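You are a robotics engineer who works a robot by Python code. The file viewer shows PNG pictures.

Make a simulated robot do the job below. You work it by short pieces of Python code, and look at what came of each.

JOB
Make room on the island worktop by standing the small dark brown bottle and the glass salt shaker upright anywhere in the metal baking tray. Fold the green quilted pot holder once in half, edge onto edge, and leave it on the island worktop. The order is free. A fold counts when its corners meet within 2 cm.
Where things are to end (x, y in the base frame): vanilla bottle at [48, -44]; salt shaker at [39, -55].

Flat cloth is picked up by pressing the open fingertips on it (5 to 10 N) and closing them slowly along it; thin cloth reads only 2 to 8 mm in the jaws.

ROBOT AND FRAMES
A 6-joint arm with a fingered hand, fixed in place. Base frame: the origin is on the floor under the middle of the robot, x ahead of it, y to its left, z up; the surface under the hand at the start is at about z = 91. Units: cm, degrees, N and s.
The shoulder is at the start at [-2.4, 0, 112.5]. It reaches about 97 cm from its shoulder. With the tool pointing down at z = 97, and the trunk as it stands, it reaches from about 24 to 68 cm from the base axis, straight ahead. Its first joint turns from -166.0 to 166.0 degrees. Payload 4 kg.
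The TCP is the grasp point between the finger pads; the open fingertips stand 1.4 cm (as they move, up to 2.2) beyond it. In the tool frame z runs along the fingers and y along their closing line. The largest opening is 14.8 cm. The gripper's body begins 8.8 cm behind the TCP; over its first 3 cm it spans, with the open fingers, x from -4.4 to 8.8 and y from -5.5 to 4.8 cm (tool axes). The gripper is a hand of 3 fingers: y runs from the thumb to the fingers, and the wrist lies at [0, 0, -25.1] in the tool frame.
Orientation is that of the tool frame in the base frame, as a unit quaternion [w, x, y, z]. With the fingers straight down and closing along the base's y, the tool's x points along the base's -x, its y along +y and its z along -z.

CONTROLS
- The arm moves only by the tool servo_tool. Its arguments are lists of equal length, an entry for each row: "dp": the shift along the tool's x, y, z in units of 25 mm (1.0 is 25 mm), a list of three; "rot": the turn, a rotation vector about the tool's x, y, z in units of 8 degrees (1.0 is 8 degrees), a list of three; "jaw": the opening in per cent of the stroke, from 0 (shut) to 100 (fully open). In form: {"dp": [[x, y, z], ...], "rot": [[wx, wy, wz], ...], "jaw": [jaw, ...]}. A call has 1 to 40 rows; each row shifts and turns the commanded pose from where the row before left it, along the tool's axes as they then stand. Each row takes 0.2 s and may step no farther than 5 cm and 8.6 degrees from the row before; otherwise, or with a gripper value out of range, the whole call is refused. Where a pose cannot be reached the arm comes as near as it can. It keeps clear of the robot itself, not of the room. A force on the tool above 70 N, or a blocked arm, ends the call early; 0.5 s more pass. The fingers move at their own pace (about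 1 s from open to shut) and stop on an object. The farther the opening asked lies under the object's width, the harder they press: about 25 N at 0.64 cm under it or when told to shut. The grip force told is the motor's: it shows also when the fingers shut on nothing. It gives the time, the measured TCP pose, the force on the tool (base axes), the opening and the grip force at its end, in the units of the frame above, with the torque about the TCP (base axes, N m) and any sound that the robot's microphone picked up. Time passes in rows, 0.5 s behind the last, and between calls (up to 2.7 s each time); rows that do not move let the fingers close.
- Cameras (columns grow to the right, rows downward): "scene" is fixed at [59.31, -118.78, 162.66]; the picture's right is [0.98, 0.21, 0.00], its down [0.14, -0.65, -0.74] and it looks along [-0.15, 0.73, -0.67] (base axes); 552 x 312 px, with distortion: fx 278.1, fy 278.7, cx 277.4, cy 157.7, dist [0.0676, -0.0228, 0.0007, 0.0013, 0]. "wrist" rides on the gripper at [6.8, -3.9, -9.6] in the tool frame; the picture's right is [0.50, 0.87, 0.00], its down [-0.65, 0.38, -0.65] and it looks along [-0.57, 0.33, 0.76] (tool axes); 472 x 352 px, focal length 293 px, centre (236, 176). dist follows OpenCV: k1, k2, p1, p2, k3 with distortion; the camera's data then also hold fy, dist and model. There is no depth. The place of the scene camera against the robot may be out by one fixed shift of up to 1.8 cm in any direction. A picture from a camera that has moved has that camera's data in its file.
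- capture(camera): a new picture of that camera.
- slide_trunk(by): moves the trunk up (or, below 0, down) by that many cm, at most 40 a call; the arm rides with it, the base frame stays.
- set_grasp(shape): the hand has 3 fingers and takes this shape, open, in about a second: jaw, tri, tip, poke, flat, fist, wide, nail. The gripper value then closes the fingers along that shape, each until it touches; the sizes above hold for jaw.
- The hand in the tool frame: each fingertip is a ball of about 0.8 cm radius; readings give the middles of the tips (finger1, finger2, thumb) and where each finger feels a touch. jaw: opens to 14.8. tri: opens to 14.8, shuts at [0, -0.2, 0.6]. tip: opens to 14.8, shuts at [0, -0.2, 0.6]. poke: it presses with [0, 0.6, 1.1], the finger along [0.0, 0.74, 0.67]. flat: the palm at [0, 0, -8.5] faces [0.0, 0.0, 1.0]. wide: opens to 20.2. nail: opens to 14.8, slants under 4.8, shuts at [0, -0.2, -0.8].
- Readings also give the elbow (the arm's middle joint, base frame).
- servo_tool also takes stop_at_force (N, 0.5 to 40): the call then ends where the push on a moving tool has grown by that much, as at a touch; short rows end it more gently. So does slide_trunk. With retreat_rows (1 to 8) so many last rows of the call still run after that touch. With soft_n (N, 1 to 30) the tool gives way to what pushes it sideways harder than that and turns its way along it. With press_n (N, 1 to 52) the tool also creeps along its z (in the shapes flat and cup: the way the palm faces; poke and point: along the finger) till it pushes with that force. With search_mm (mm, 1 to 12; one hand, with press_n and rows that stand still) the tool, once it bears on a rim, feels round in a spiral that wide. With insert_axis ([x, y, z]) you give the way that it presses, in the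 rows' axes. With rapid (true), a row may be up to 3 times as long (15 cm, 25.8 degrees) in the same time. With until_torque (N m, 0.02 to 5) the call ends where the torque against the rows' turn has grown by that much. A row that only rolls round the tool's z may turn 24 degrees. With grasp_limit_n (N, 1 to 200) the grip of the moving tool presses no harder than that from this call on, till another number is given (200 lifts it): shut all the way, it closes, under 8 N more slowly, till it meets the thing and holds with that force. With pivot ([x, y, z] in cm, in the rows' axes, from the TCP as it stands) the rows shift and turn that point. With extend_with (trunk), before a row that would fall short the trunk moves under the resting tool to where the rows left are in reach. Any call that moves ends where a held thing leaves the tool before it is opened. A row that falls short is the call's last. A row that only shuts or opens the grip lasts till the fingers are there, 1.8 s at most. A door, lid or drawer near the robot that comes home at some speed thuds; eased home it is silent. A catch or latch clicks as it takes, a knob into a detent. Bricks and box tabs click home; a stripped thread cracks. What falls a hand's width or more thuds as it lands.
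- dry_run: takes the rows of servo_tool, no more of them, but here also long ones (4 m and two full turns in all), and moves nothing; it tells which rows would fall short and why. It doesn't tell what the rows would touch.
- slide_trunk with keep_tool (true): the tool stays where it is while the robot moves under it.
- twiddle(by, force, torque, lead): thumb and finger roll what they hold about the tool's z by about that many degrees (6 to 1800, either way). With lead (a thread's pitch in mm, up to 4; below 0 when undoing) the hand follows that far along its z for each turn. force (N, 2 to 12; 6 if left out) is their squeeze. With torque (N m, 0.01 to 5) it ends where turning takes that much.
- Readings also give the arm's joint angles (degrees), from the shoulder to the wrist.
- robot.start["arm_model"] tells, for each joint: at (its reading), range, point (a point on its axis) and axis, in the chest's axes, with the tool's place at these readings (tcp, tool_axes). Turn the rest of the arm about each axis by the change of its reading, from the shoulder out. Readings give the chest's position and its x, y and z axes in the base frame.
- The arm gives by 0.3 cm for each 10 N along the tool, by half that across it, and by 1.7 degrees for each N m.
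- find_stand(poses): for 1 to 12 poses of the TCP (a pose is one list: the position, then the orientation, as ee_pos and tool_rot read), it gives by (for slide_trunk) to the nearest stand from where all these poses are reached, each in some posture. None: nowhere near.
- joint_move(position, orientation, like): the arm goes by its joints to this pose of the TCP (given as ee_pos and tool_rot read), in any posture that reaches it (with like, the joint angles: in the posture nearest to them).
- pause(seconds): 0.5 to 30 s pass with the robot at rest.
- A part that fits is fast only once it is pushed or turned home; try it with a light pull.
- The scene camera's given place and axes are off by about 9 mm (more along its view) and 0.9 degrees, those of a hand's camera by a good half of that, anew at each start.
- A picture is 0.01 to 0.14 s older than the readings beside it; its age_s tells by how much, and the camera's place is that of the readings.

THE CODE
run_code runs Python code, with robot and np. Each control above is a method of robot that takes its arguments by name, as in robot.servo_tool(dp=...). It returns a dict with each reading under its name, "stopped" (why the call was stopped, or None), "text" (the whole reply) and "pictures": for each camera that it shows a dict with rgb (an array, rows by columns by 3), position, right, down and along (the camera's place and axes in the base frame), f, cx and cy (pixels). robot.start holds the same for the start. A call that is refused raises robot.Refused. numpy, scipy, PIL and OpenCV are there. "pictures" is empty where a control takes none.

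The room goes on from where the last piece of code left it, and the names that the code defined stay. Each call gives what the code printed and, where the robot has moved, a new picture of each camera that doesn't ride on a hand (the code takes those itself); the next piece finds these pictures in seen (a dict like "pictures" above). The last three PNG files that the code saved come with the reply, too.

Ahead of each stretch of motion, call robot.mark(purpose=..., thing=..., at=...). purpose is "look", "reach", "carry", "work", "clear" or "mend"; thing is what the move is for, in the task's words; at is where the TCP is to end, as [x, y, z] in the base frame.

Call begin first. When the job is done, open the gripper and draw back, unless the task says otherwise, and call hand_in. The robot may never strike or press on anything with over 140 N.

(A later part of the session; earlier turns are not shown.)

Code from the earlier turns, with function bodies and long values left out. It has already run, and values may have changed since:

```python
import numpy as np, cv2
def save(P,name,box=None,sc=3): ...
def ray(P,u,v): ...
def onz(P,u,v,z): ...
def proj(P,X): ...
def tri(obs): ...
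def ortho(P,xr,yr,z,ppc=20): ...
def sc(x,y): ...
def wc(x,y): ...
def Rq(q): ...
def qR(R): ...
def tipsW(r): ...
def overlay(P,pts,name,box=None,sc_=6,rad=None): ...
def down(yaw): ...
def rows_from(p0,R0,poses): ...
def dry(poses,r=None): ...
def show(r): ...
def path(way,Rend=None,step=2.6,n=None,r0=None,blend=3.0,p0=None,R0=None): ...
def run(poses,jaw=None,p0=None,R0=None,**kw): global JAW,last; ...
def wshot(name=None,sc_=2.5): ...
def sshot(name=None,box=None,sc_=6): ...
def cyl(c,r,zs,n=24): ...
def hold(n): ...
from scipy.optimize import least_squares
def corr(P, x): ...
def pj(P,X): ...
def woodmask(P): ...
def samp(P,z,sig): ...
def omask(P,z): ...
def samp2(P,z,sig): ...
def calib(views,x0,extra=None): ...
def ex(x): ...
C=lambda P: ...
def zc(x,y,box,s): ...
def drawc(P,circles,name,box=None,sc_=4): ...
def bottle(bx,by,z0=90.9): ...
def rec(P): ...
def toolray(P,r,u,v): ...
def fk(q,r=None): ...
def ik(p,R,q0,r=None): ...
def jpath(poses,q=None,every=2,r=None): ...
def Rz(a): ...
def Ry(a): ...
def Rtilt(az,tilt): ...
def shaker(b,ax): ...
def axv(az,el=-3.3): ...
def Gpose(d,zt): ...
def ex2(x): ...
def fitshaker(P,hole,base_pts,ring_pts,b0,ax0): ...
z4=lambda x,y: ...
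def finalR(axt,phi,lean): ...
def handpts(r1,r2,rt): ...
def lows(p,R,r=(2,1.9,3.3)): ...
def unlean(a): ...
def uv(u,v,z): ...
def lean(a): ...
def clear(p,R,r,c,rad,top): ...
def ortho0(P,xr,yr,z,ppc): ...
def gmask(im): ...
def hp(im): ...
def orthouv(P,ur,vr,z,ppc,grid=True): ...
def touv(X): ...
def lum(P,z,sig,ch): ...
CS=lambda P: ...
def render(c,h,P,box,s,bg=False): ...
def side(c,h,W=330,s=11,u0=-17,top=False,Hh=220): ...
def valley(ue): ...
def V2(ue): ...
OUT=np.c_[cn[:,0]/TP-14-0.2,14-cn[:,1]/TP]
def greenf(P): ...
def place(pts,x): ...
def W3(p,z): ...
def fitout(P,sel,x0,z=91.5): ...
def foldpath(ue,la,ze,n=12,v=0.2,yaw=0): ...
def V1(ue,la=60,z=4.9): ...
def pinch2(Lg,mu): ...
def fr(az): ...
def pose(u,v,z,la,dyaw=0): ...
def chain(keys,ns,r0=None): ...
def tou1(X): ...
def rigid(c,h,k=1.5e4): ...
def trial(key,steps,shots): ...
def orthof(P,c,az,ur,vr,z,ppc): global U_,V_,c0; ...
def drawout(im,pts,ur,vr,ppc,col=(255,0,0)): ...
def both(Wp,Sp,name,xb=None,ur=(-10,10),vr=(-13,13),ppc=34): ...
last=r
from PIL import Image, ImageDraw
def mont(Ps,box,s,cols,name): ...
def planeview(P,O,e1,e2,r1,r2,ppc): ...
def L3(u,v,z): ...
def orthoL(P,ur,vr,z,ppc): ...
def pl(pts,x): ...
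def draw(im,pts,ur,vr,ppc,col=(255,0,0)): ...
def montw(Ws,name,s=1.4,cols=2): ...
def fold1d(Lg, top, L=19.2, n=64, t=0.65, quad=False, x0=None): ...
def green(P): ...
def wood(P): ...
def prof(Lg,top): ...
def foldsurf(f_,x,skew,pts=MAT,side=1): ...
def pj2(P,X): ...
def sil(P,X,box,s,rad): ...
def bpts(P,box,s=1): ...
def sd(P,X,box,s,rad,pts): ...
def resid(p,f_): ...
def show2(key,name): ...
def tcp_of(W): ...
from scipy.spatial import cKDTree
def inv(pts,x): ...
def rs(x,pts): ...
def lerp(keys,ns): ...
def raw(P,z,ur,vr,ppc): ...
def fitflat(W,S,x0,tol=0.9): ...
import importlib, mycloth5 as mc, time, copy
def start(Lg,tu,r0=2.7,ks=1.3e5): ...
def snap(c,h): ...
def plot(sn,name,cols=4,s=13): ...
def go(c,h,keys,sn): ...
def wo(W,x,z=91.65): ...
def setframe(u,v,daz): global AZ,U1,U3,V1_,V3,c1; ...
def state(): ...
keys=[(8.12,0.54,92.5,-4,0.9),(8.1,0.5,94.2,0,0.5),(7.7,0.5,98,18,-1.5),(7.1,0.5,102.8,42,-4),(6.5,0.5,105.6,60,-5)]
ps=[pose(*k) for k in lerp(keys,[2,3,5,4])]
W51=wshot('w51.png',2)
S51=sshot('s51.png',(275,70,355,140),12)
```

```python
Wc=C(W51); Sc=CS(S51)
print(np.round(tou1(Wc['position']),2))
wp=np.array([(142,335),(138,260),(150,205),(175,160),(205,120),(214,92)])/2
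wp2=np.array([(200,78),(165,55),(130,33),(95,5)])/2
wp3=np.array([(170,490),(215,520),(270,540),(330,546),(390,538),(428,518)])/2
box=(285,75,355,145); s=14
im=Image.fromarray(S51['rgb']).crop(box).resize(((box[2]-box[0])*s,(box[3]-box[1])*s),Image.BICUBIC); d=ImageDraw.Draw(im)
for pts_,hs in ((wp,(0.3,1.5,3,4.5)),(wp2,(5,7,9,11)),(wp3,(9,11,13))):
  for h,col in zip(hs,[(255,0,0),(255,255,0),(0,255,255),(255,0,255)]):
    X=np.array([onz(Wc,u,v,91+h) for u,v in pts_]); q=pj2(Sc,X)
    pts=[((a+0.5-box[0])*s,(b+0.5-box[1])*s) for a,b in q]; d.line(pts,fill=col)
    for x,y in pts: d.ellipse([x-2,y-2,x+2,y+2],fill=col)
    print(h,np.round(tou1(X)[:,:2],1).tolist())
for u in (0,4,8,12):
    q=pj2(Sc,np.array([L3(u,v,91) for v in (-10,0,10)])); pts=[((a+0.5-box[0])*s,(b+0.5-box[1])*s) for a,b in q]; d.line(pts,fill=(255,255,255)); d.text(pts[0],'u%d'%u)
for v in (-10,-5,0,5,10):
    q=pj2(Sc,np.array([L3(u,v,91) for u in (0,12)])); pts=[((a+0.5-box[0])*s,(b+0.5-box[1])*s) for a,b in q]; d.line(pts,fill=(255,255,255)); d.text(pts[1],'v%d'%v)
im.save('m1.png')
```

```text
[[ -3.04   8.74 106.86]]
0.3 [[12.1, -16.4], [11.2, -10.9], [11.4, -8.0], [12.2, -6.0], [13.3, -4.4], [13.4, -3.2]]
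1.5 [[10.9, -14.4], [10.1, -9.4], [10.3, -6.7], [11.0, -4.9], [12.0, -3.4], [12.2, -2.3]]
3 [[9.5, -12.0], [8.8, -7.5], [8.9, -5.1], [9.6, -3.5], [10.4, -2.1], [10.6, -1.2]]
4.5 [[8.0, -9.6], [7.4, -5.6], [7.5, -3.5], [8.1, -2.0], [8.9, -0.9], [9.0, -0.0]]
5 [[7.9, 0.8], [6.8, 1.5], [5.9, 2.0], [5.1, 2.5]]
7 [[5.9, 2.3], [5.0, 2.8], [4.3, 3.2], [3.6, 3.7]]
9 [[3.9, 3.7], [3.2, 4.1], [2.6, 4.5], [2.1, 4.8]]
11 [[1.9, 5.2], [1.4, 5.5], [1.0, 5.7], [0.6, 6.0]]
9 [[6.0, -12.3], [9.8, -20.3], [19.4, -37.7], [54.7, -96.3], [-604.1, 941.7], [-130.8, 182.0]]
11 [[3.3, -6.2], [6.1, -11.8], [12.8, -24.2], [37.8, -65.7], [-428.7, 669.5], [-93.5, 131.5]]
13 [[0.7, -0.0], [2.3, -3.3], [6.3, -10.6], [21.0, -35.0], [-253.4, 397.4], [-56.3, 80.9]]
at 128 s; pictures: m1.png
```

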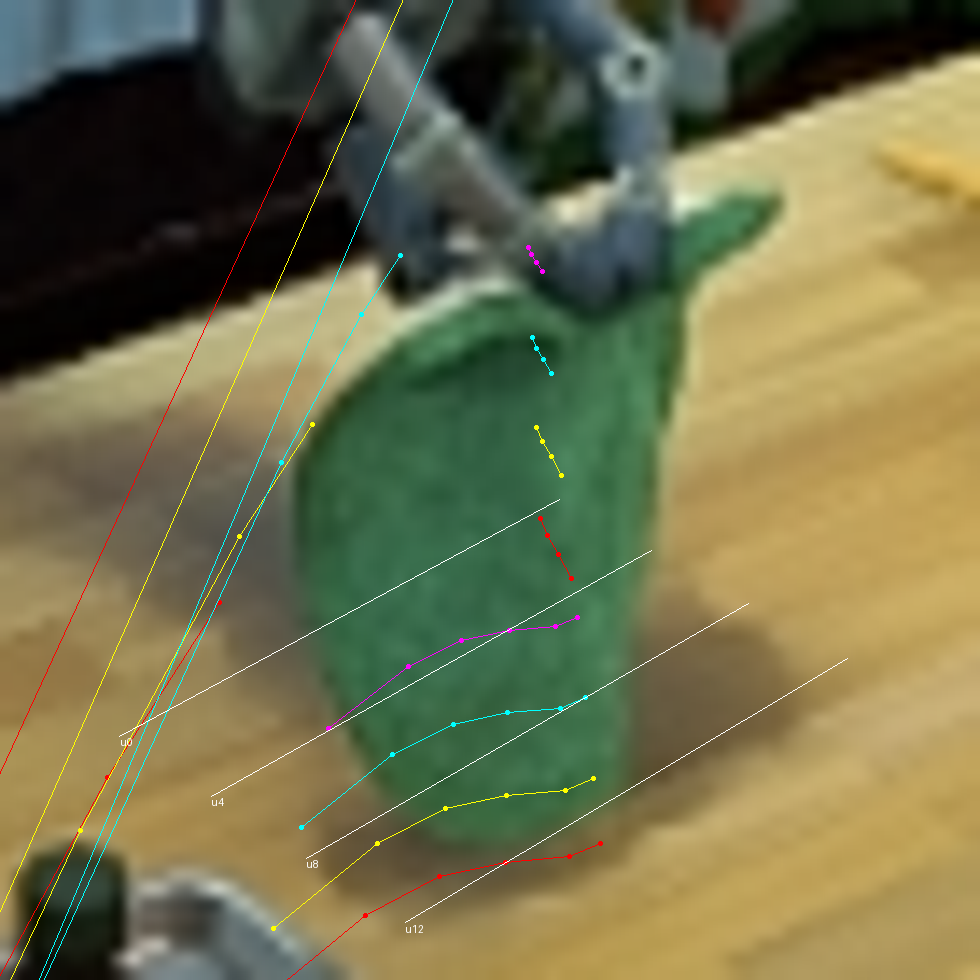

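```python
keys=[(6.5,0.5,105.6,60,-5),(7.0,0.5,106,24,-3)]
ps=[pose(*k) for k in lerp(keys,[6])]
robot.mark(purpose='work',thing='green quilted pot holder',at=[float(round(x,1)) for x in ps[-1][0]])
r=run(ps,jaw=0); state()
W52=wshot('w52.png',2); S52=sshot('s52.png',(275,70,355,140),12)
```

```text
{'stopped': None, 'time_s': 130.2, 'ee_pos': [57.58, -17.75, 106.14], 'tool_rot': [0.19, 0.881, 0.425, 0.088], 'ft_force': [-0.2, 0.0, -1.5], 'torque': [0.03, 0.02, 0.0], 'finger_gap': 1.77, 'grasp_force': 16.5, 'fingertips': [[0.73, 0.84, 0.27], [-0.61, 0.72, 0.28], [0.04, -1.56, 0.56]]}
{"joints allow a turn about the tool's z of": [130.0, -210.0]}
TCP [  6.97   0.51 106.14] lean 24.1 roll -1.0 dyaw -1.6 cop u -3402.35 v 1193.32 tips [[7.87, 1.21, 106.23], [7.72, -0.12, 106.18], [5.78, 0.57, 104.99]]
at 131 s; pictures: scene, w52.png, s52.png
```

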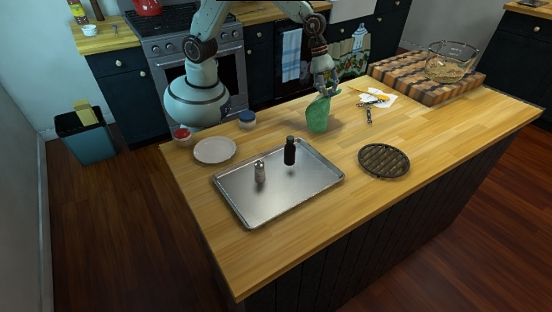

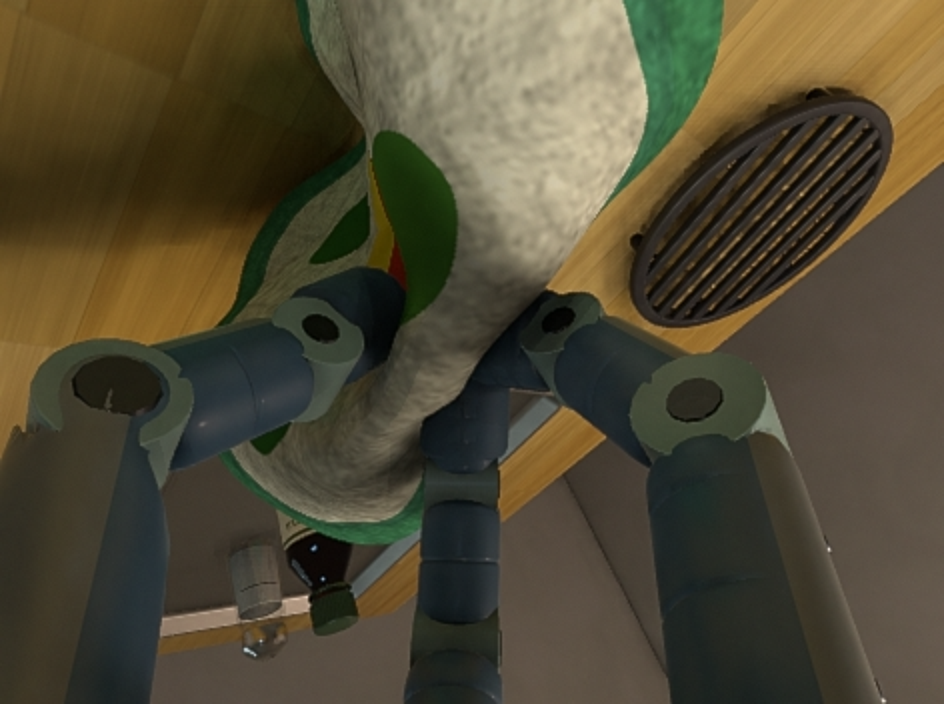

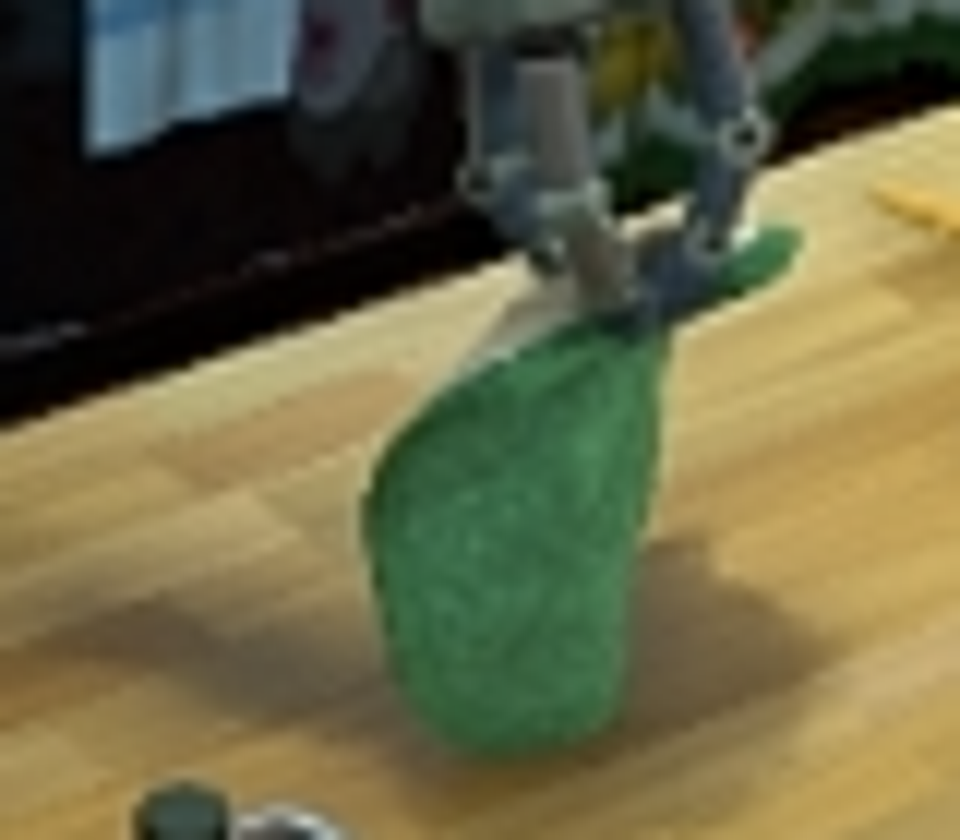

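```python
def epi(W,S,groups,name,box=(285,75,355,145),s=14):
    Wc=C(W); Sc=CS(S); print('cam',np.round(tou1(Wc['position']),2))
    im=Image.fromarray(S['rgb']).crop(box).resize(((box[2]-box[0])*s,(box[3]-box[1])*s),Image.BICUBIC); d=ImageDraw.Draw(im)
    for pts_,hs in groups:
      for h,col in zip(hs,[(255,0,0),(255,255,0),(0,255,255),(255,0,255)]):
        X=np.array([onz(Wc,u/2,v/2,91+h) for u,v in pts_]); q=pj2(Sc,X)
        pts=[((a+0.5-box[0])*s,(b+0.5-box[1])*s) for a,b in q]; d.line(pts,fill=col)
        for x,y in pts: d.ellipse([x-2,y-2,x+2,y+2],fill=col)
        d.text(pts[0],str(h),fill=col)
        print(h,np.round(tou1(X)[:,:2],1).tolist())
    for u in (0,4,8,12):
        q=pj2(Sc,np.array([L3(u,v,91) for v in (-10,0,10)])); pts=[((a+0.5-box[0])*s,(b+0.5-box[1])*s) for a,b in q]; d.line(pts,fill=(255,255,255)); d.text(pts[0],'u%d'%u)
    for v in (-10,-5,0,5,10):
        q=pj2(Sc,np.array([L3(u,v,91) for u in (0,12)])); pts=[((a+0.5-box[0])*s,(b+0.5-box[1])*s) for a,b in q]; d.line(pts,fill=(255,255,255)); d.text(pts[1],'v%d'%v)
    im.save(name)
epi(W52,S52,[([(220,325),(237,295),(250,245),(280,200),(325,165),(362,140)],(1,2.5,4,6)),([(360,125),(335,95),(312,55),(297,5)],(2,4,6,8)),([(222,462),(255,495),(310,528),(375,545),(420,535)],(10,11.5,13,14.5))],'m1.png')
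Image.fromarray(W52['rgb']).crop((80,0,260,200)).resize((900,1000),Image.BICUBIC).point(lambda x:int(255*(x/255)**0.6)).save('m2.png')
```

```text
cam [[ -0.16   8.33 113.13]]
1 [[6.6, -12.9], [6.9, -10.9], [6.8, -7.9], [7.4, -5.3], [8.6, -3.3], [9.7, -1.8]]
2.5 [[6.1, -11.4], [6.4, -9.5], [6.3, -6.7], [6.8, -4.4], [8.0, -2.4], [9.0, -1.1]]
4 [[5.7, -9.9], [5.9, -8.1], [5.8, -5.6], [6.3, -3.4], [7.4, -1.6], [8.3, -0.3]]
6 [[5.0, -7.9], [5.3, -6.3], [5.1, -4.0], [5.6, -2.1], [6.5, -0.5], [7.3, 0.6]]
2 [[8.9, -0.7], [7.6, 0.0], [6.5, 1.1], [5.6, 2.4]]
4 [[8.0, 0.2], [6.9, 0.9], [5.8, 1.8], [5.0, 3.0]]
6 [[7.1, 1.1], [6.1, 1.7], [5.1, 2.5], [4.4, 3.5]]
8 [[6.2, 2.0], [5.3, 2.5], [4.5, 3.2], [3.9, 4.1]]
10 [[5.3, -10.9], [7.1, -13.4], [10.5, -17.0], [15.2, -20.1], [17.9, -19.7]]
11.5 [[4.6, -8.5], [6.2, -10.8], [9.2, -13.9], [13.3, -16.6], [15.7, -16.2]]
13 [[3.9, -6.1], [5.3, -8.1], [7.9, -10.8], [11.4, -13.1], [13.4, -12.8]]
14.5 [[3.2, -3.7], [4.4, -5.4], [6.6, -7.6], [9.5, -9.6], [11.2, -9.3]]
at 131 s; pictures: m1.png, m2.png
```

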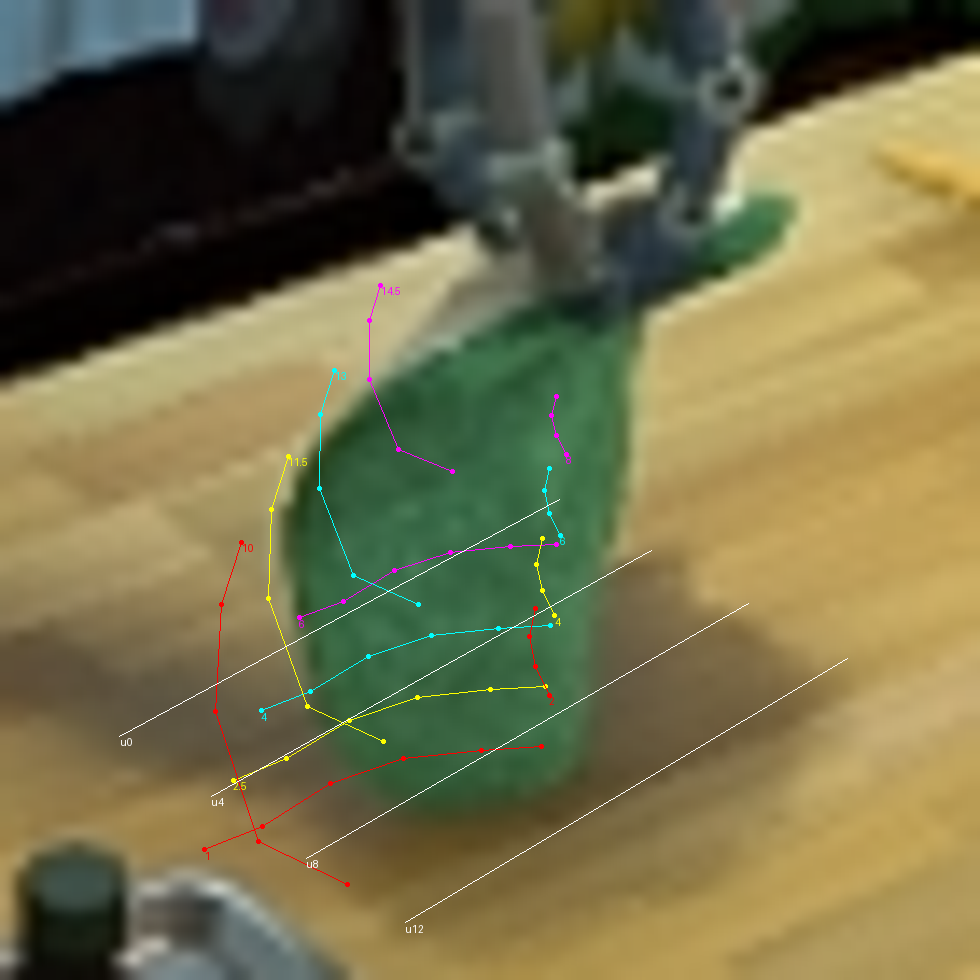

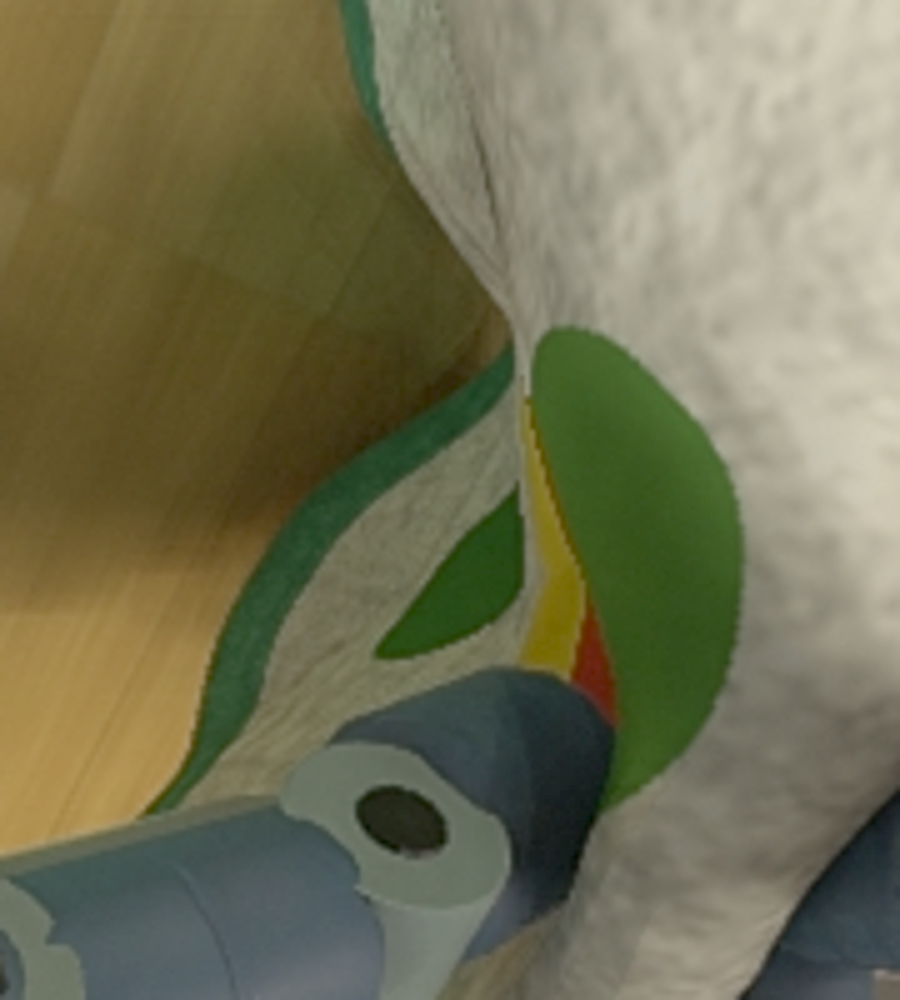

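```python
src=open('mycloth5.py').read()
src=src.replace("sph,rad,R,tips=fn((it+5)/ns)","sph,rad,R,tips=fn((it+5)/ns);vs=(fn((it+15)/ns)[0]-sph)/(10*s.dt)")
src=src.replace("d=P[ii]-sph[jj];L=np.sqrt(dt_(d,d));np.add.at(G,ii,d*(np.maximum(rad[jj]+0.25-L,0)*2.2e5/L)[:,None])",
 "d=P[ii]-sph[jj];L=np.sqrt(dt_(d,d));fn_=np.maximum(rad[jj]+0.25-L,0)*1.5e5;vr=(s.W@s.v)[ii]-vs[jj];np.add.at(G,ii,d*(fn_/L)[:,None]-vr*np.minimum(s.mf*fn_/(np.sqrt(dt_(vr,vr))+1e-6),400)[:,None])")
src=src.replace("s.mc=0.5;","s.mc=0.5;s.mf=1.0;").replace("np.maximum(0.9-L,0)","np.maximum(0.8-L,0)")
src+='''
def hand2(u,v,z,lam,r,yaw=0,roll=0):
    R=(Rot.from_euler('z',yaw,degrees=True)*Rot.from_euler('x',roll,degrees=True)*Rot.from_euler('y',-lam,degrees=True)).as_matrix()@np.array([[0,1,0],[1,0,0],[0,0,-1.]]).T
    p=np.array([u,v,z]);tips=[];sph=[]
    for a in (30,150,270):
        rr=r if a!=270 else r+np.interp(r,[1.2,2.5],[0.5,0])
        rd=np.interp(rr,[.8,2.5,4.1,5.2,8.2],[2.9,4.3,5.5,6.3,8.3]);rp=np.interp(rr,[.8,2.5,4.1,5.2,8.2],[4.7,5.46,6.2,6.5,7.2])
        e=np.array([np.cos(np.radians(a)),np.sin(np.radians(a)),0]);o=np.array([0,np.interp(r,[1.2,2.5],[0.4,0]) if a!=270 else 0,0])
        t=e*rr+[0,0,.45]+o;D=e*rd+[0,0,-1.5]+o;Pp=e*rp+[0,0,-4.65]
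        tips.append(p+R@t);sph+=[p+R@q for q in (t,(t+D)/2,D,(2*D+Pp)/3,(D+2*Pp)/3,Pp)]
    return np.array(sph),np.full(18,0.88),R,np.array(tips)
def mv(c,a,b,T,**k):
    a=np.array(a,float);b=np.array(b,float);c.go(lambda t:hand2(*(a+(b-a)*t)),T,**k);return b
def matpt(c,u,v):
    q=c.Q[np.argmin(np.linalg.norm(c.mat[c.Q].mean(1)-[u,v],axis=1))];p=c.mat[q];a=np.clip((u-p[0,0])/(p[1,0]-p[0,0]),0,1);b=np.clip((v-p[0,1])/(p[3,1]-p[0,1]),0,1)
    return q,np.array([(1-a)*(1-b),a*(1-b),a*b,(1-a)*b])
def bs(Lg,ks=1.3e5,mu=0.25):
    c=Cloth(Lg,n=15,u0=-7.9,mu=mu);c.ks=ks;c.x[:,1]-=0.2
    c.x[:,2]+=0.5*np.exp(-((c.mat[:,0]-6.2)/2)**2)
    for r,T in zip(np.linspace(5.2,1.2,21)[1:],[0.04]*20):
        t=(5.2-r)/4;h=(0,0,1.65,-2,r);R=hand2(*h)[2]
        if t<0.06:h0=(0,0,1.65,-2,5.2)
        qa,wa=matpt(c,2.3,0);qb,wb=matpt(c,9.7,0)
        tips=hand2(*h)[3];ty=tips[0]-R@np.array([tips[0][1],0,0])
        c.att=[(qa,wa,2,np.array([0,0,1.1])),(qb,wb,0,np.array([-tips[0][1],-0.6-0.3*t,0.85]))]
        if t<0.15:c.att=c.att[:1]
        h0=mv(c,h0,h,T)
    mv(c,h0,h0,0.15)
    sph,rad,R,tips=hand2(*h0);c.att=[]
    for (u,v,i) in ((3.7,0,2),(9.0,0.6,0),(9.0,-0.6,1)):
        q,w=matpt(c,u,v);c.att.append((q,w,i,R.T@(w@c.x[q]-tips[i])))
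    return c,h0
'''
open('mycloth6.py','w').write(src)
import mycloth6 as mc; importlib.reload(mc)
def plot(sn,name,cols=4,s=13):
    w,hh=26*s,34*s; M=Image.new('RGB',(w*cols,hh*((len(sn)+cols-1)//cols)),(255,255,255)); d=ImageDraw.Draw(M)
    for i,(x,h) in enumerate(sn):
        ox=(i%cols)*w+13*s; oy=(i//cols)*hh+17*s; X=x.reshape(15,15,3); T=lambda p:(ox+p[0]*s,oy-p[2]*s); T2=lambda p:(ox+p[0]*s*.7,oy+9*s-p[1]*s*.7)
        d.line([(ox-13*s,oy),(ox+12*s,oy)],fill=0)
        for k in range(-12,12,2): d.line([(ox+k*s,oy),(ox+k*s,oy+4)],fill=0); d.text((ox+k*s-4,oy+3),str(k),fill=0)
        for TT in (T,T2):
            for j,col in ((0,(255,0,0)),(14,(0,0,255)),(7,(0,150,0))): d.line([TT(p) for p in X[:,j]],fill=col,width=2)
            d.line([TT(p) for p in X[0]],fill=(0,0,0)); d.line([TT(p) for p in X[14]],fill=(255,150,0))
        sph=mc.hand2(*h)[0]
        for p in sph[[0,1,2,3,12,13,14,15]]: a,b=T(p); d.ellipse([a-.8*s,b-.8*s,a+.8*s,b+.8*s],outline=(100,100,100))
        d.text((ox-12*s,oy-16*s),str(np.round(h,1)),fill=0)
    M.save(name)
def go(c,h,keys,sn):
    for k,T in keys: h=mc.mv(c,h,(k[0],0,k[1],k[2],k[3] if len(k)>3 else 1.2),T); sn.append(snap(c,h))
    return h
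t0=time.time(); sn=[]
c0,h=mc.bs(3.3); sn.append(snap(c0,h))
h0=go(c0,h,[((0,7,18),.4),((-1,14.5,60),.6),((-1,15.1,24),.5),((-1,15.1,24),.4)],sn)
plot(sn,'m1.png',cols=5,s=11); print(time.time()-t0)
```

```text
11.03403353691101
at 131 s; pictures: m1.png
```

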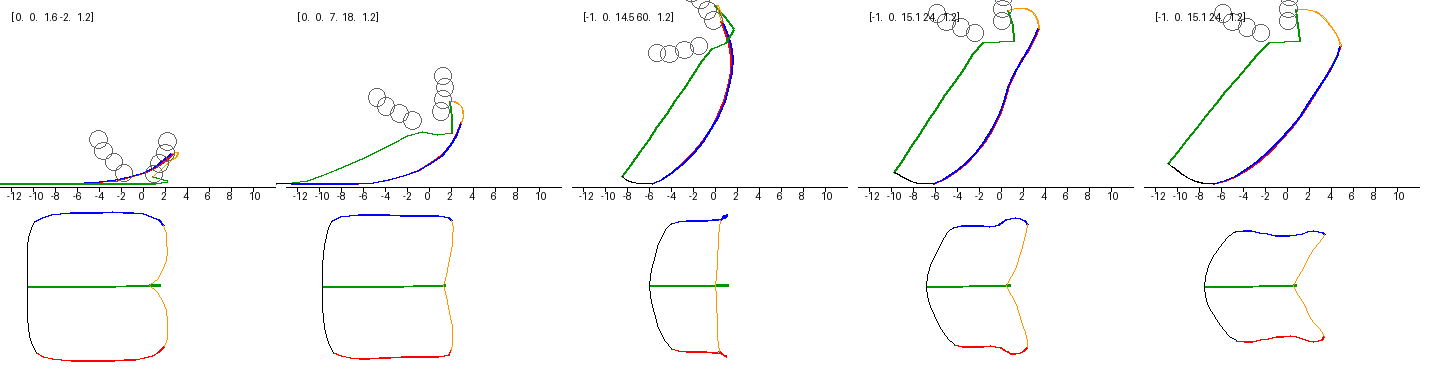

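```python
def bs2(Lg,ks=1.3e5,mu=0.25):
    c=mc.Cloth(Lg,n=15,u0=0,mu=mu); c.ks=ks
    S=np.r_[-9.8,1.4,2.8,4.2,5.6,7.0,8.4,9.8]; X=np.r_[-13.6,-2.4,-1.03,-0.65,-0.85,0.55,0.25,0.15]; Z=np.r_[.3,.3,.55,1.9,3.28,3.3,1.93,.53]
    c.x=np.c_[np.interp(c.mat[:,0],S,X),c.mat[:,1],np.interp(c.mat[:,0],S,Z)]
    h=(0,0,1.7,-2,1.2); sph,rad,R,tips=mc.hand2(*h); c.att=[]
    for (u,v,i) in ((3.7,0,2),(9.0,0.6,0),(9.0,-0.6,1)):
        q,w=mc.matpt(c,u,v); c.att.append((q,w,i,R.T@(w@c.x[q]-tips[i])))
    x=c.x;H=c.H; c.damp=60; mc.mv(c,h,h,0.25); c.damp=6; mc.mv(c,h,h,0.2)
    return c,np.array(h,float)
t0=time.time(); sn=[]
c0,h=bs2(3.3); sn.append(snap(c0,h))
h0=go(c0,h,[((0,7,18),.4),((-1,14.5,60),.6),((-1,15.1,24),.5),((-1,15.1,24),.4)],sn)
plot(sn,'m1.png',cols=5,s=11); print(time.time()-t0)
```

```text
10.404350996017456
at 131 s; pictures: m1.png
```

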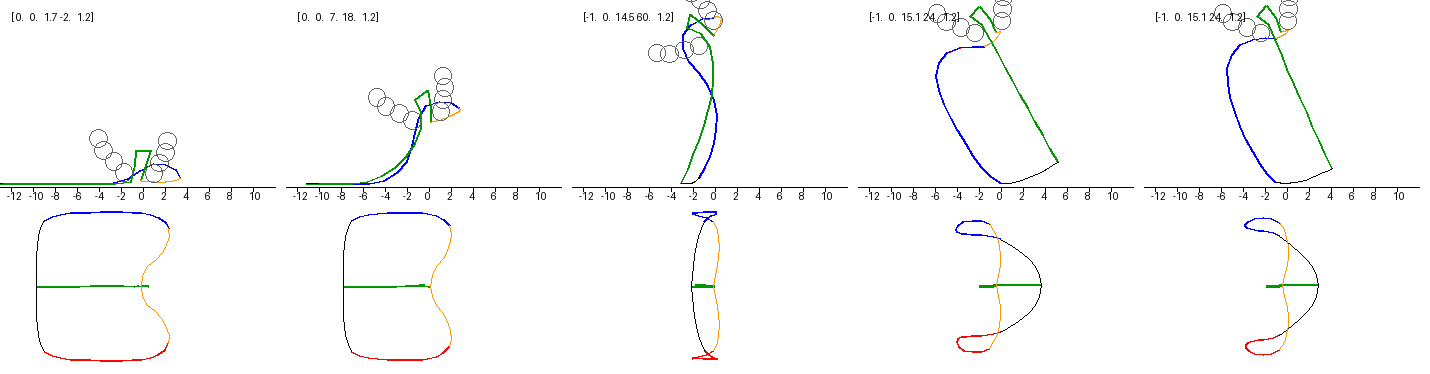

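```python
t0=time.time(); sn=[]
c=copy.deepcopy(c0)
h=go(c,h0,[((-4,12,15),.4),((-6,9,5),.4),((-7,6.5,0),.4),((-6,4.5,0),.4),((-2,4.2,0),.5)],sn); cM1=copy.deepcopy(c); hM1=h
c=copy.deepcopy(c0)
h=go(c,h0,[((-3,12,5),.4),((-4,9,-15),.4),((-3,6.5,-30),.4),((-1,5,-35),.4),((2,4.2,-35),.5)],sn); cM2=copy.deepcopy(c); hM2=h
plot(sn,'m1.png',cols=5,s=11); print(time.time()-t0)
```

```text
18.84169316291809
at 131 s; pictures: m1.png
```

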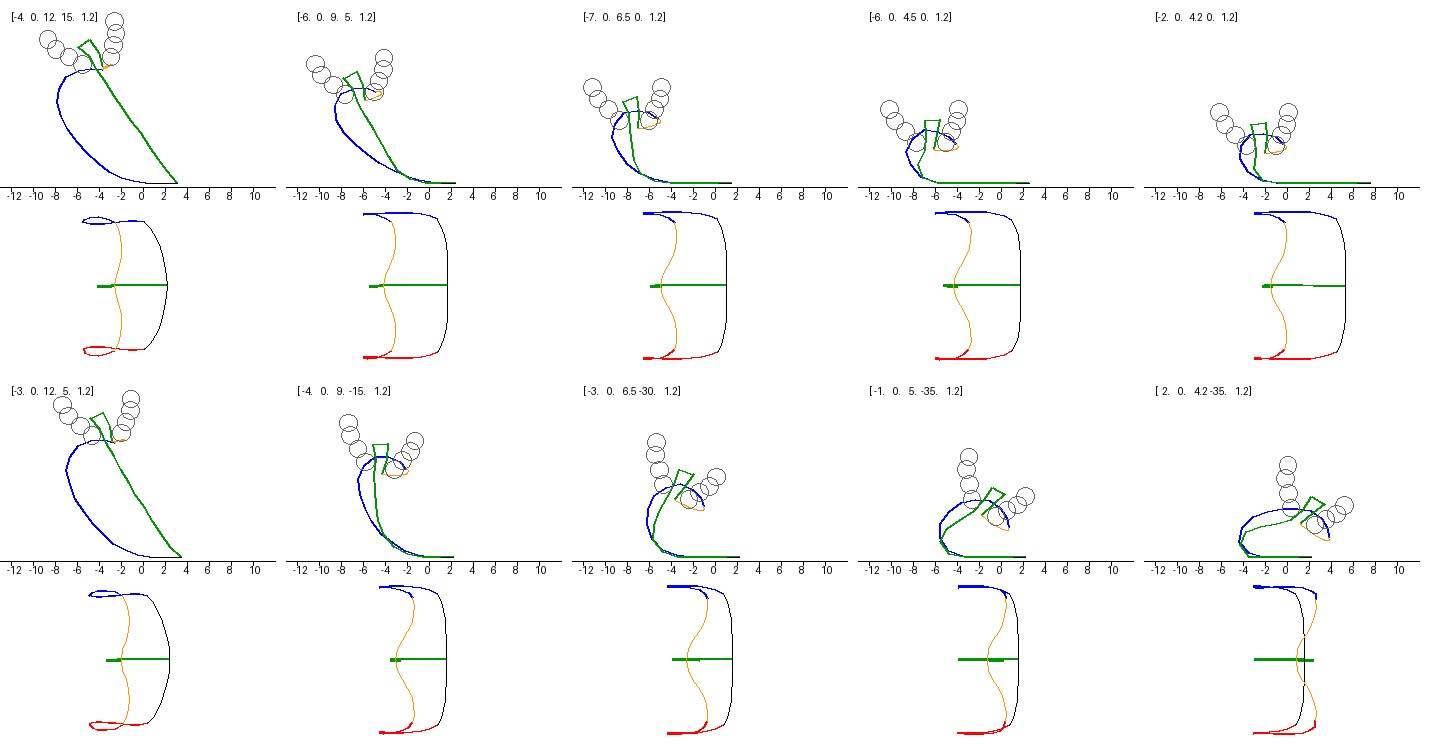

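```python
for la in (-20,-28,-35):
    for u in (0,2,4,6,9):
        p,R=pose(u,0.5,95.3,la,0); q=R.as_quat()
        fs=robot.find_stand(poses=[[float(x) for x in list(p)+[q[3],q[0],q[1],q[2]]]])
        w=p-25.1*R.as_matrix()[:,2]
        print(la,u,round(float(np.linalg.norm(w-np.array([-2.4,0,112.5]))),1),{k:v for k,v in fs.items() if k not in('pictures','text','stopped')})
t0=time.time(); sn=[]
for la in (-18,-26):
    c=copy.deepcopy(c0)
    h=go(c,h0,[((-3,12,5),.4),((-4,9,-12),.4),((-3,6.5,la),.4),((-1,5,la),.4),((2,4.2,la),.5)],sn)
plot(sn,'m1.png',cols=5,s=11); print(time.time()-t0)
```

```text
-20 0 64.4 {'by': 0.0}
-20 2 66.3 {'by': 0.0}
-20 4 68.1 {'by': 0.0}
-20 6 70.0 {'by': None}
-20 9 72.9 {'by': None}
-28 0 67.3 {'by': 0.0}
-28 2 69.2 {'by': None}
-28 4 71.0 {'by': None}
-28 6 72.9 {'by': None}
-28 9 75.8 {'by': None}
-35 0 69.6 {'by': None}
-35 2 71.5 {'by': None}
-35 4 73.4 {'by': None}
-35 6 75.3 {'by': None}
-35 9 78.2 {'by': None}
20.1398606300354
at 131 s; pictures: scene, m1.png
```

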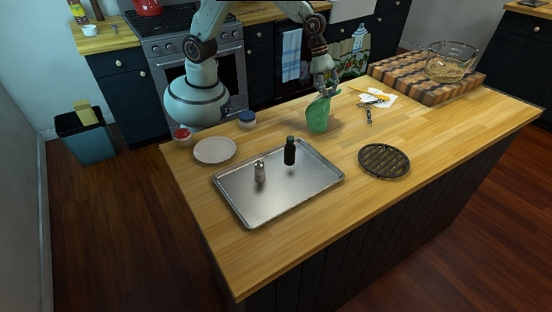

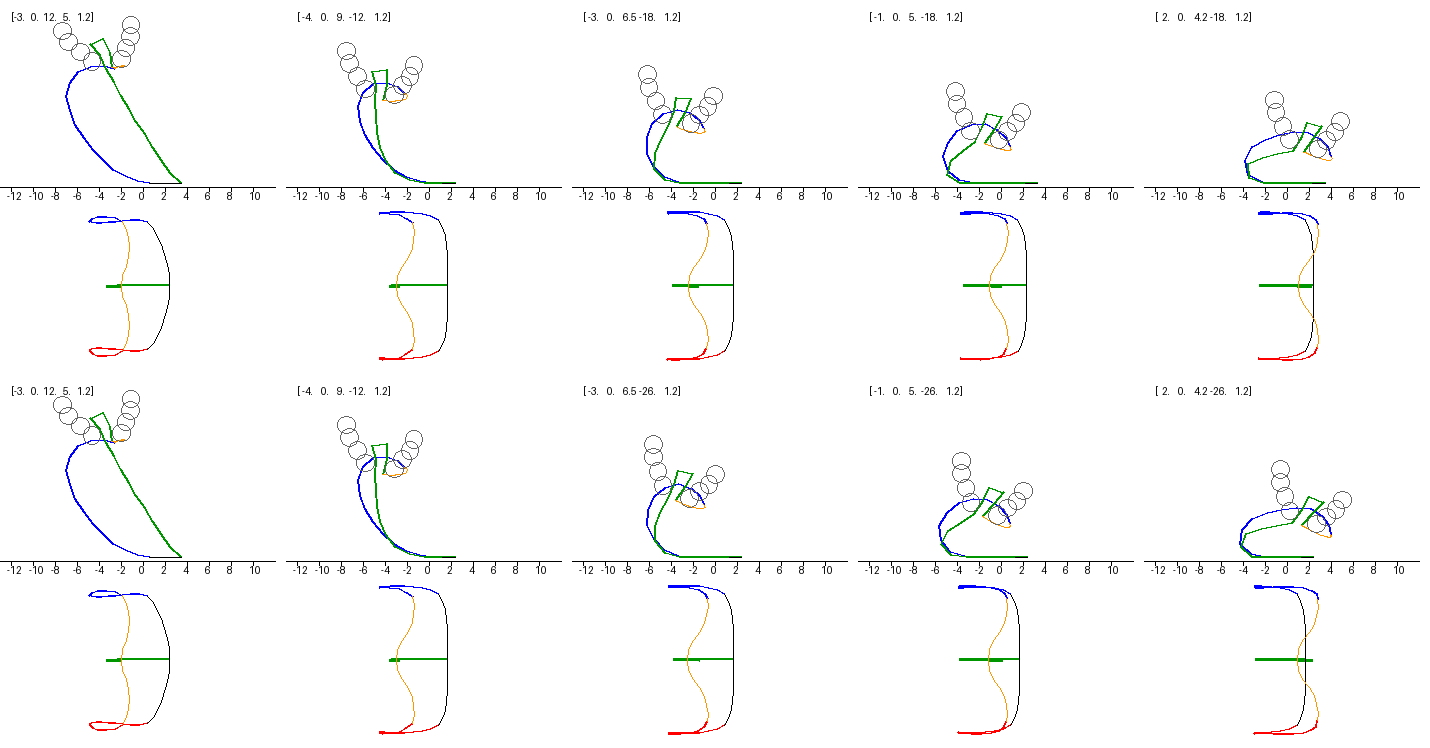

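```python
def byfinger(uf,zf,la,r):
    t=mc.hand2(0,0,0,la,r)[3][0]; return (uf-t[0],zf-t[2],la,r)
def bythumb(ut,zt,la,r):
    t=mc.hand2(0,0,0,la,r)[3][2]; return (ut-t[0],zt-t[2],la,r)
def over(c):
    X=c.x.reshape(15,15,3); return 'over mid %.1f corners %.1f %.1f  top h %.1f edge h %.1f'%(X[14,7,0]-X[0,7,0],X[14,0,0]-X[0,0,0],X[14,14,0]-X[0,14,0],X[...,2].max(),X[14,7,2])
t0=time.time(); sn=[]
cm=copy.deepcopy(c0); hm=go(cm,h0,[((-3,12,5),.4),((-4,9,-12),.4),((-3,6.5,-24),.4),((-1,5,-26),.4)],[])
eb=cm.x.reshape(15,15,3)[0,7,0]; print('edge',eb)
c=copy.deepcopy(cm); c.mc=0.8
h=go(c,hm,[((eb+1,4.2,-17),.5),(byfinger(eb+2.3,1.1,-15,1.2),.4)],sn); c.att=[]
h=go(c,h,[(byfinger(eb+2.3,1.1,-18,2.6),.4),(byfinger(eb+2.3,1.1,-20,4.2),.4),(byfinger(eb+2.3,1.1,-20,5.4),.4)],sn); print(over(c)); cR2=copy.deepcopy(c); hR2=h
h=go(c,h,[((h[0],h[1]+4,h[3],h[4]),.8)],[]); mc.mv(c,h,h,0.4); sn.append(snap(c,h)); print(over(c))
c=copy.deepcopy(cm); c.mc=0.8
h=go(c,hm,[(bythumb(eb-4.6,2.7,-12,1.2),.4),(bythumb(eb-4.6,2.2,15,1.2),.4)],sn); c.att=[]
h=go(c,h,[(bythumb(eb-4.6,2.2,15,2.6),.4),(bythumb(eb-4.6,2.2,15,4.2),.4),(bythumb(eb-4.6,2.2,0,4.2),.4)],sn); print(over(c)); cR1=copy.deepcopy(c); hR1=h
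h=go(c,h,[((h[0],h[1]+4,h[3],h[4]),.8)],[]); mc.mv(c,h,h,0.4); sn.append(snap(c,h)); print(over(c))
plot(sn,'m1.png',cols=6,s=10); print(time.time()-t0)
```

```text
edge 2.42879594376527
over mid 0.8 corners 0.8 0.8  top h 3.3 edge h 0.4
over mid 0.8 corners 0.9 0.9  top h 3.4 edge h 0.3
over mid -0.7 corners -0.6 -0.6  top h 3.1 edge h 0.7
over mid -0.7 corners -0.7 -0.7  top h 3.4 edge h 0.7
35.710047483444214
at 131 s; pictures: m1.png
```

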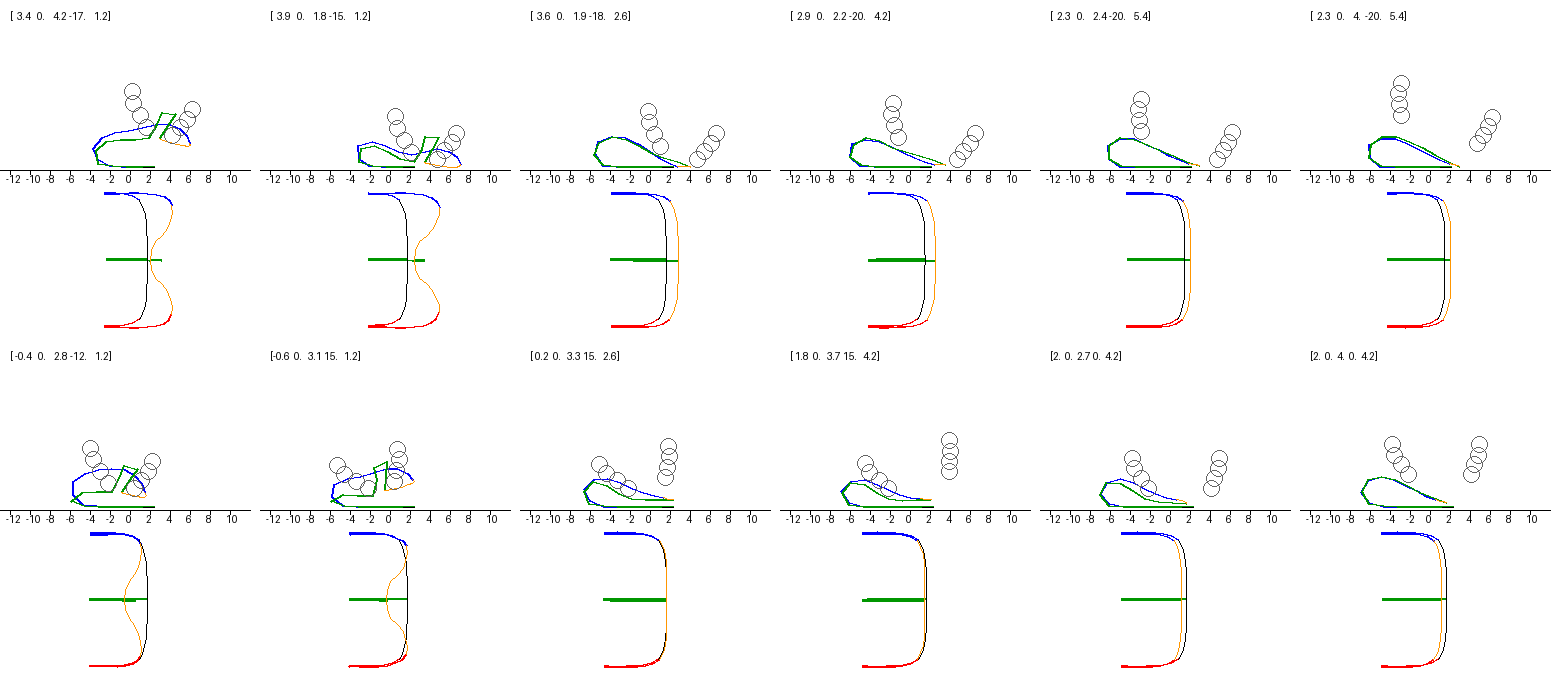

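```python
keys=[(7.0,0.5,106.1,24,-1.6),(1.2,0.5,104.6,20,-1),(-2.3,0.5,102.6,7,0),(-4,0.5,100,-9,0)]
ps=[pose(*k) for k in lerp(keys,[5,4,4])]
jpath(ps,every=3)
robot.mark(purpose='work',thing='green quilted pot holder',at=[float(round(x,1)) for x in ps[-1][0]])
r=run(ps,jaw=0); state()
W53=wshot('w53.png',2); S53=sshot('s53.png',(265,75,345,140),12)
```

```text
0 [ 56.7 -17.1 105.8] [ 13.  21.  93. -13.  38.  34.] 0.0
3 [ 53.9 -15.  104.9] [ 12.  18.  99. -13.  38.  35.] 0.0
6 [ 51.6 -13.2 103.6] [12. 18. 99. -6. 43. 29.] 0.0
9 [ 49.8 -11.9 101.9] [13. 22. 95.  1. 53. 23.] 0.0
12 [ 48.8 -11.2 100. ] [15. 29. 87.  6. 65. 19.] 0.0
{'stopped': None, 'time_s': 133.6, 'ee_pos': [48.75, -11.05, 100.1], 'tool_rot': [-0.069, 0.89, 0.45, -0.035], 'ft_force': [0.1, 0.0, 0.5], 'torque': [-0.08, -0.1, 0.01], 'finger_gap': 1.74, 'grasp_force': 16.0, 'fingertips': [[0.59, 0.6, 0.3], [-0.6, 0.57, 0.17], [-0.02, -1.77, 0.61]]}
{"joints allow a turn about the tool's z of": [150.0, -190.0]}
TCP [ -4.12   0.55 100.1 ] lean -8.9 roll -0.1 dyaw 0.6 cop u 25.60 v -0.75 tips [[-3.58, 1.14, 99.71], [-3.57, -0.05, 99.84], [-5.96, 0.51, 99.77]]
at 134 s; pictures: scene, w53.png, s53.png
```

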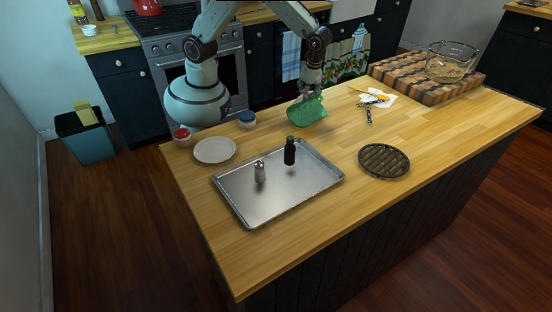

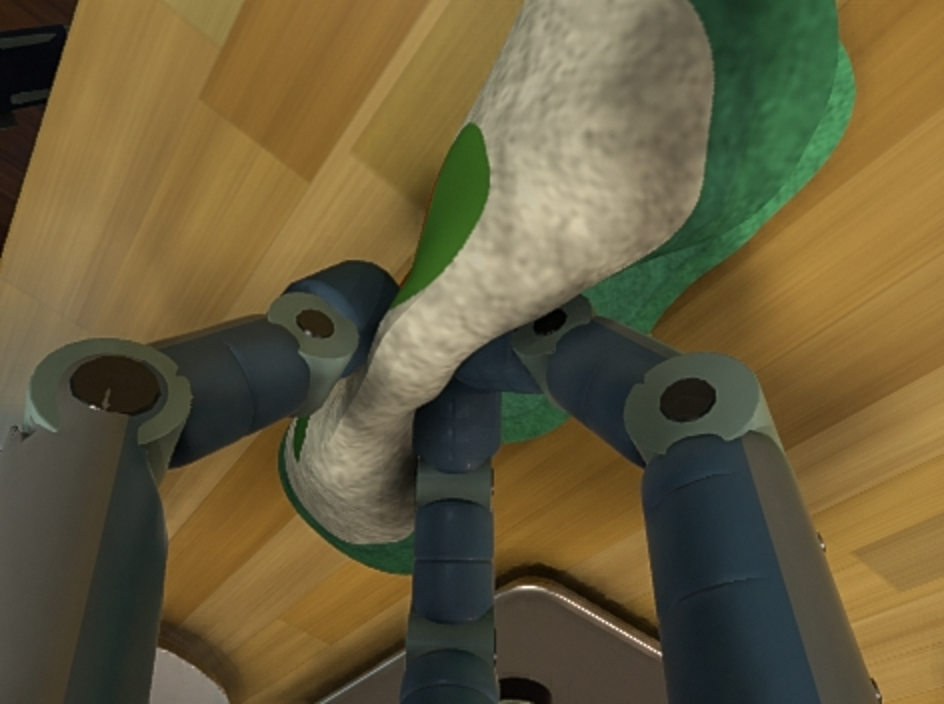

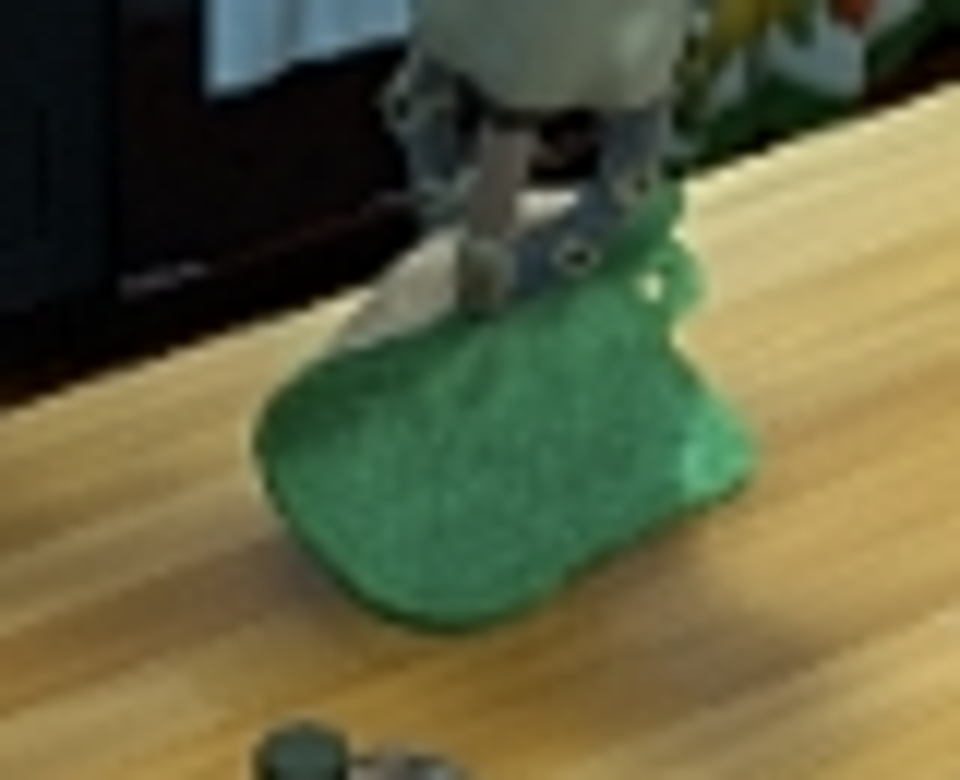

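```python
OG=np.array(OUT); OGf=OG[OG[:,0]>3]; treeG=cKDTree(OGf)
def rsG(x,pts): return treeG.query(inv(pts,x))[0]
def fitbot(W,S,x0,umin=5.0,tolw=1.2):
    Wc_,Sc_=C(W),CS(S)
    bs=bpts(S,(270,90,345,140),4); Xs=np.array([tou1(onz(Sc_,u,v,91.25))[0][:2] for u,v in bs]); Xs=Xs[(rsG(x0,Xs)<1.5)&(inv(Xs,x0)[:,0]>umin)]
    r2=least_squares(rsG,x0,args=(Xs,),loss='soft_l1',f_scale=0.4)
    bw=bpts(W,(0,0,472,300)); Xw=np.array([tou1(onz(Wc_,u,v,91.5))[0][:2] for u,v in bw]); Xw=Xw[(rsG(r2.x,Xw)<tolw)&(inv(Xw,r2.x)[:,0]>umin)]
    r1=least_squares(rsG,r2.x,args=(Xw,),loss='soft_l1',f_scale=0.15) if len(Xw)>30 else r2
    return r1.x,r2.x,len(Xw),len(Xs)
def view(W,S,x,name,ur=(-12,11),vr=(-13,14),ppc=27):
    ims=[orthoL(C(W),ur,vr,91.5,ppc),orthoL(CS(S),ur,vr,91.4,ppc)]
    for im in ims:
        draw(im,pl(OGf,x),ur,vr,ppc); d=ImageDraw.Draw(im)
        for t in tipsW(last):
            u,v=tou1(t)[0][:2]; x_=(u-ur[0])*ppc;y=(vr[1]-v)*ppc; d.ellipse([x_-4,y-4,x_+4,y+4],outline=(255,255,255))
    M=Image.new('RGB',(ims[0].width*2,ims[0].height))
    for i,im in enumerate(ims): M.paste(im,(i*im.width,0))
    M.save(name)
o=fitbot(W53,S53,[-5,0,0]); print(o); xb=o[0]
view(W53,S53,xb,'m1.png')
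```

```text
(array([-5.96,  0.44,  1.17]), array([-5.76,  0.47,  1.29]), 339, 217)
at 134 s; pictures: m1.png
```

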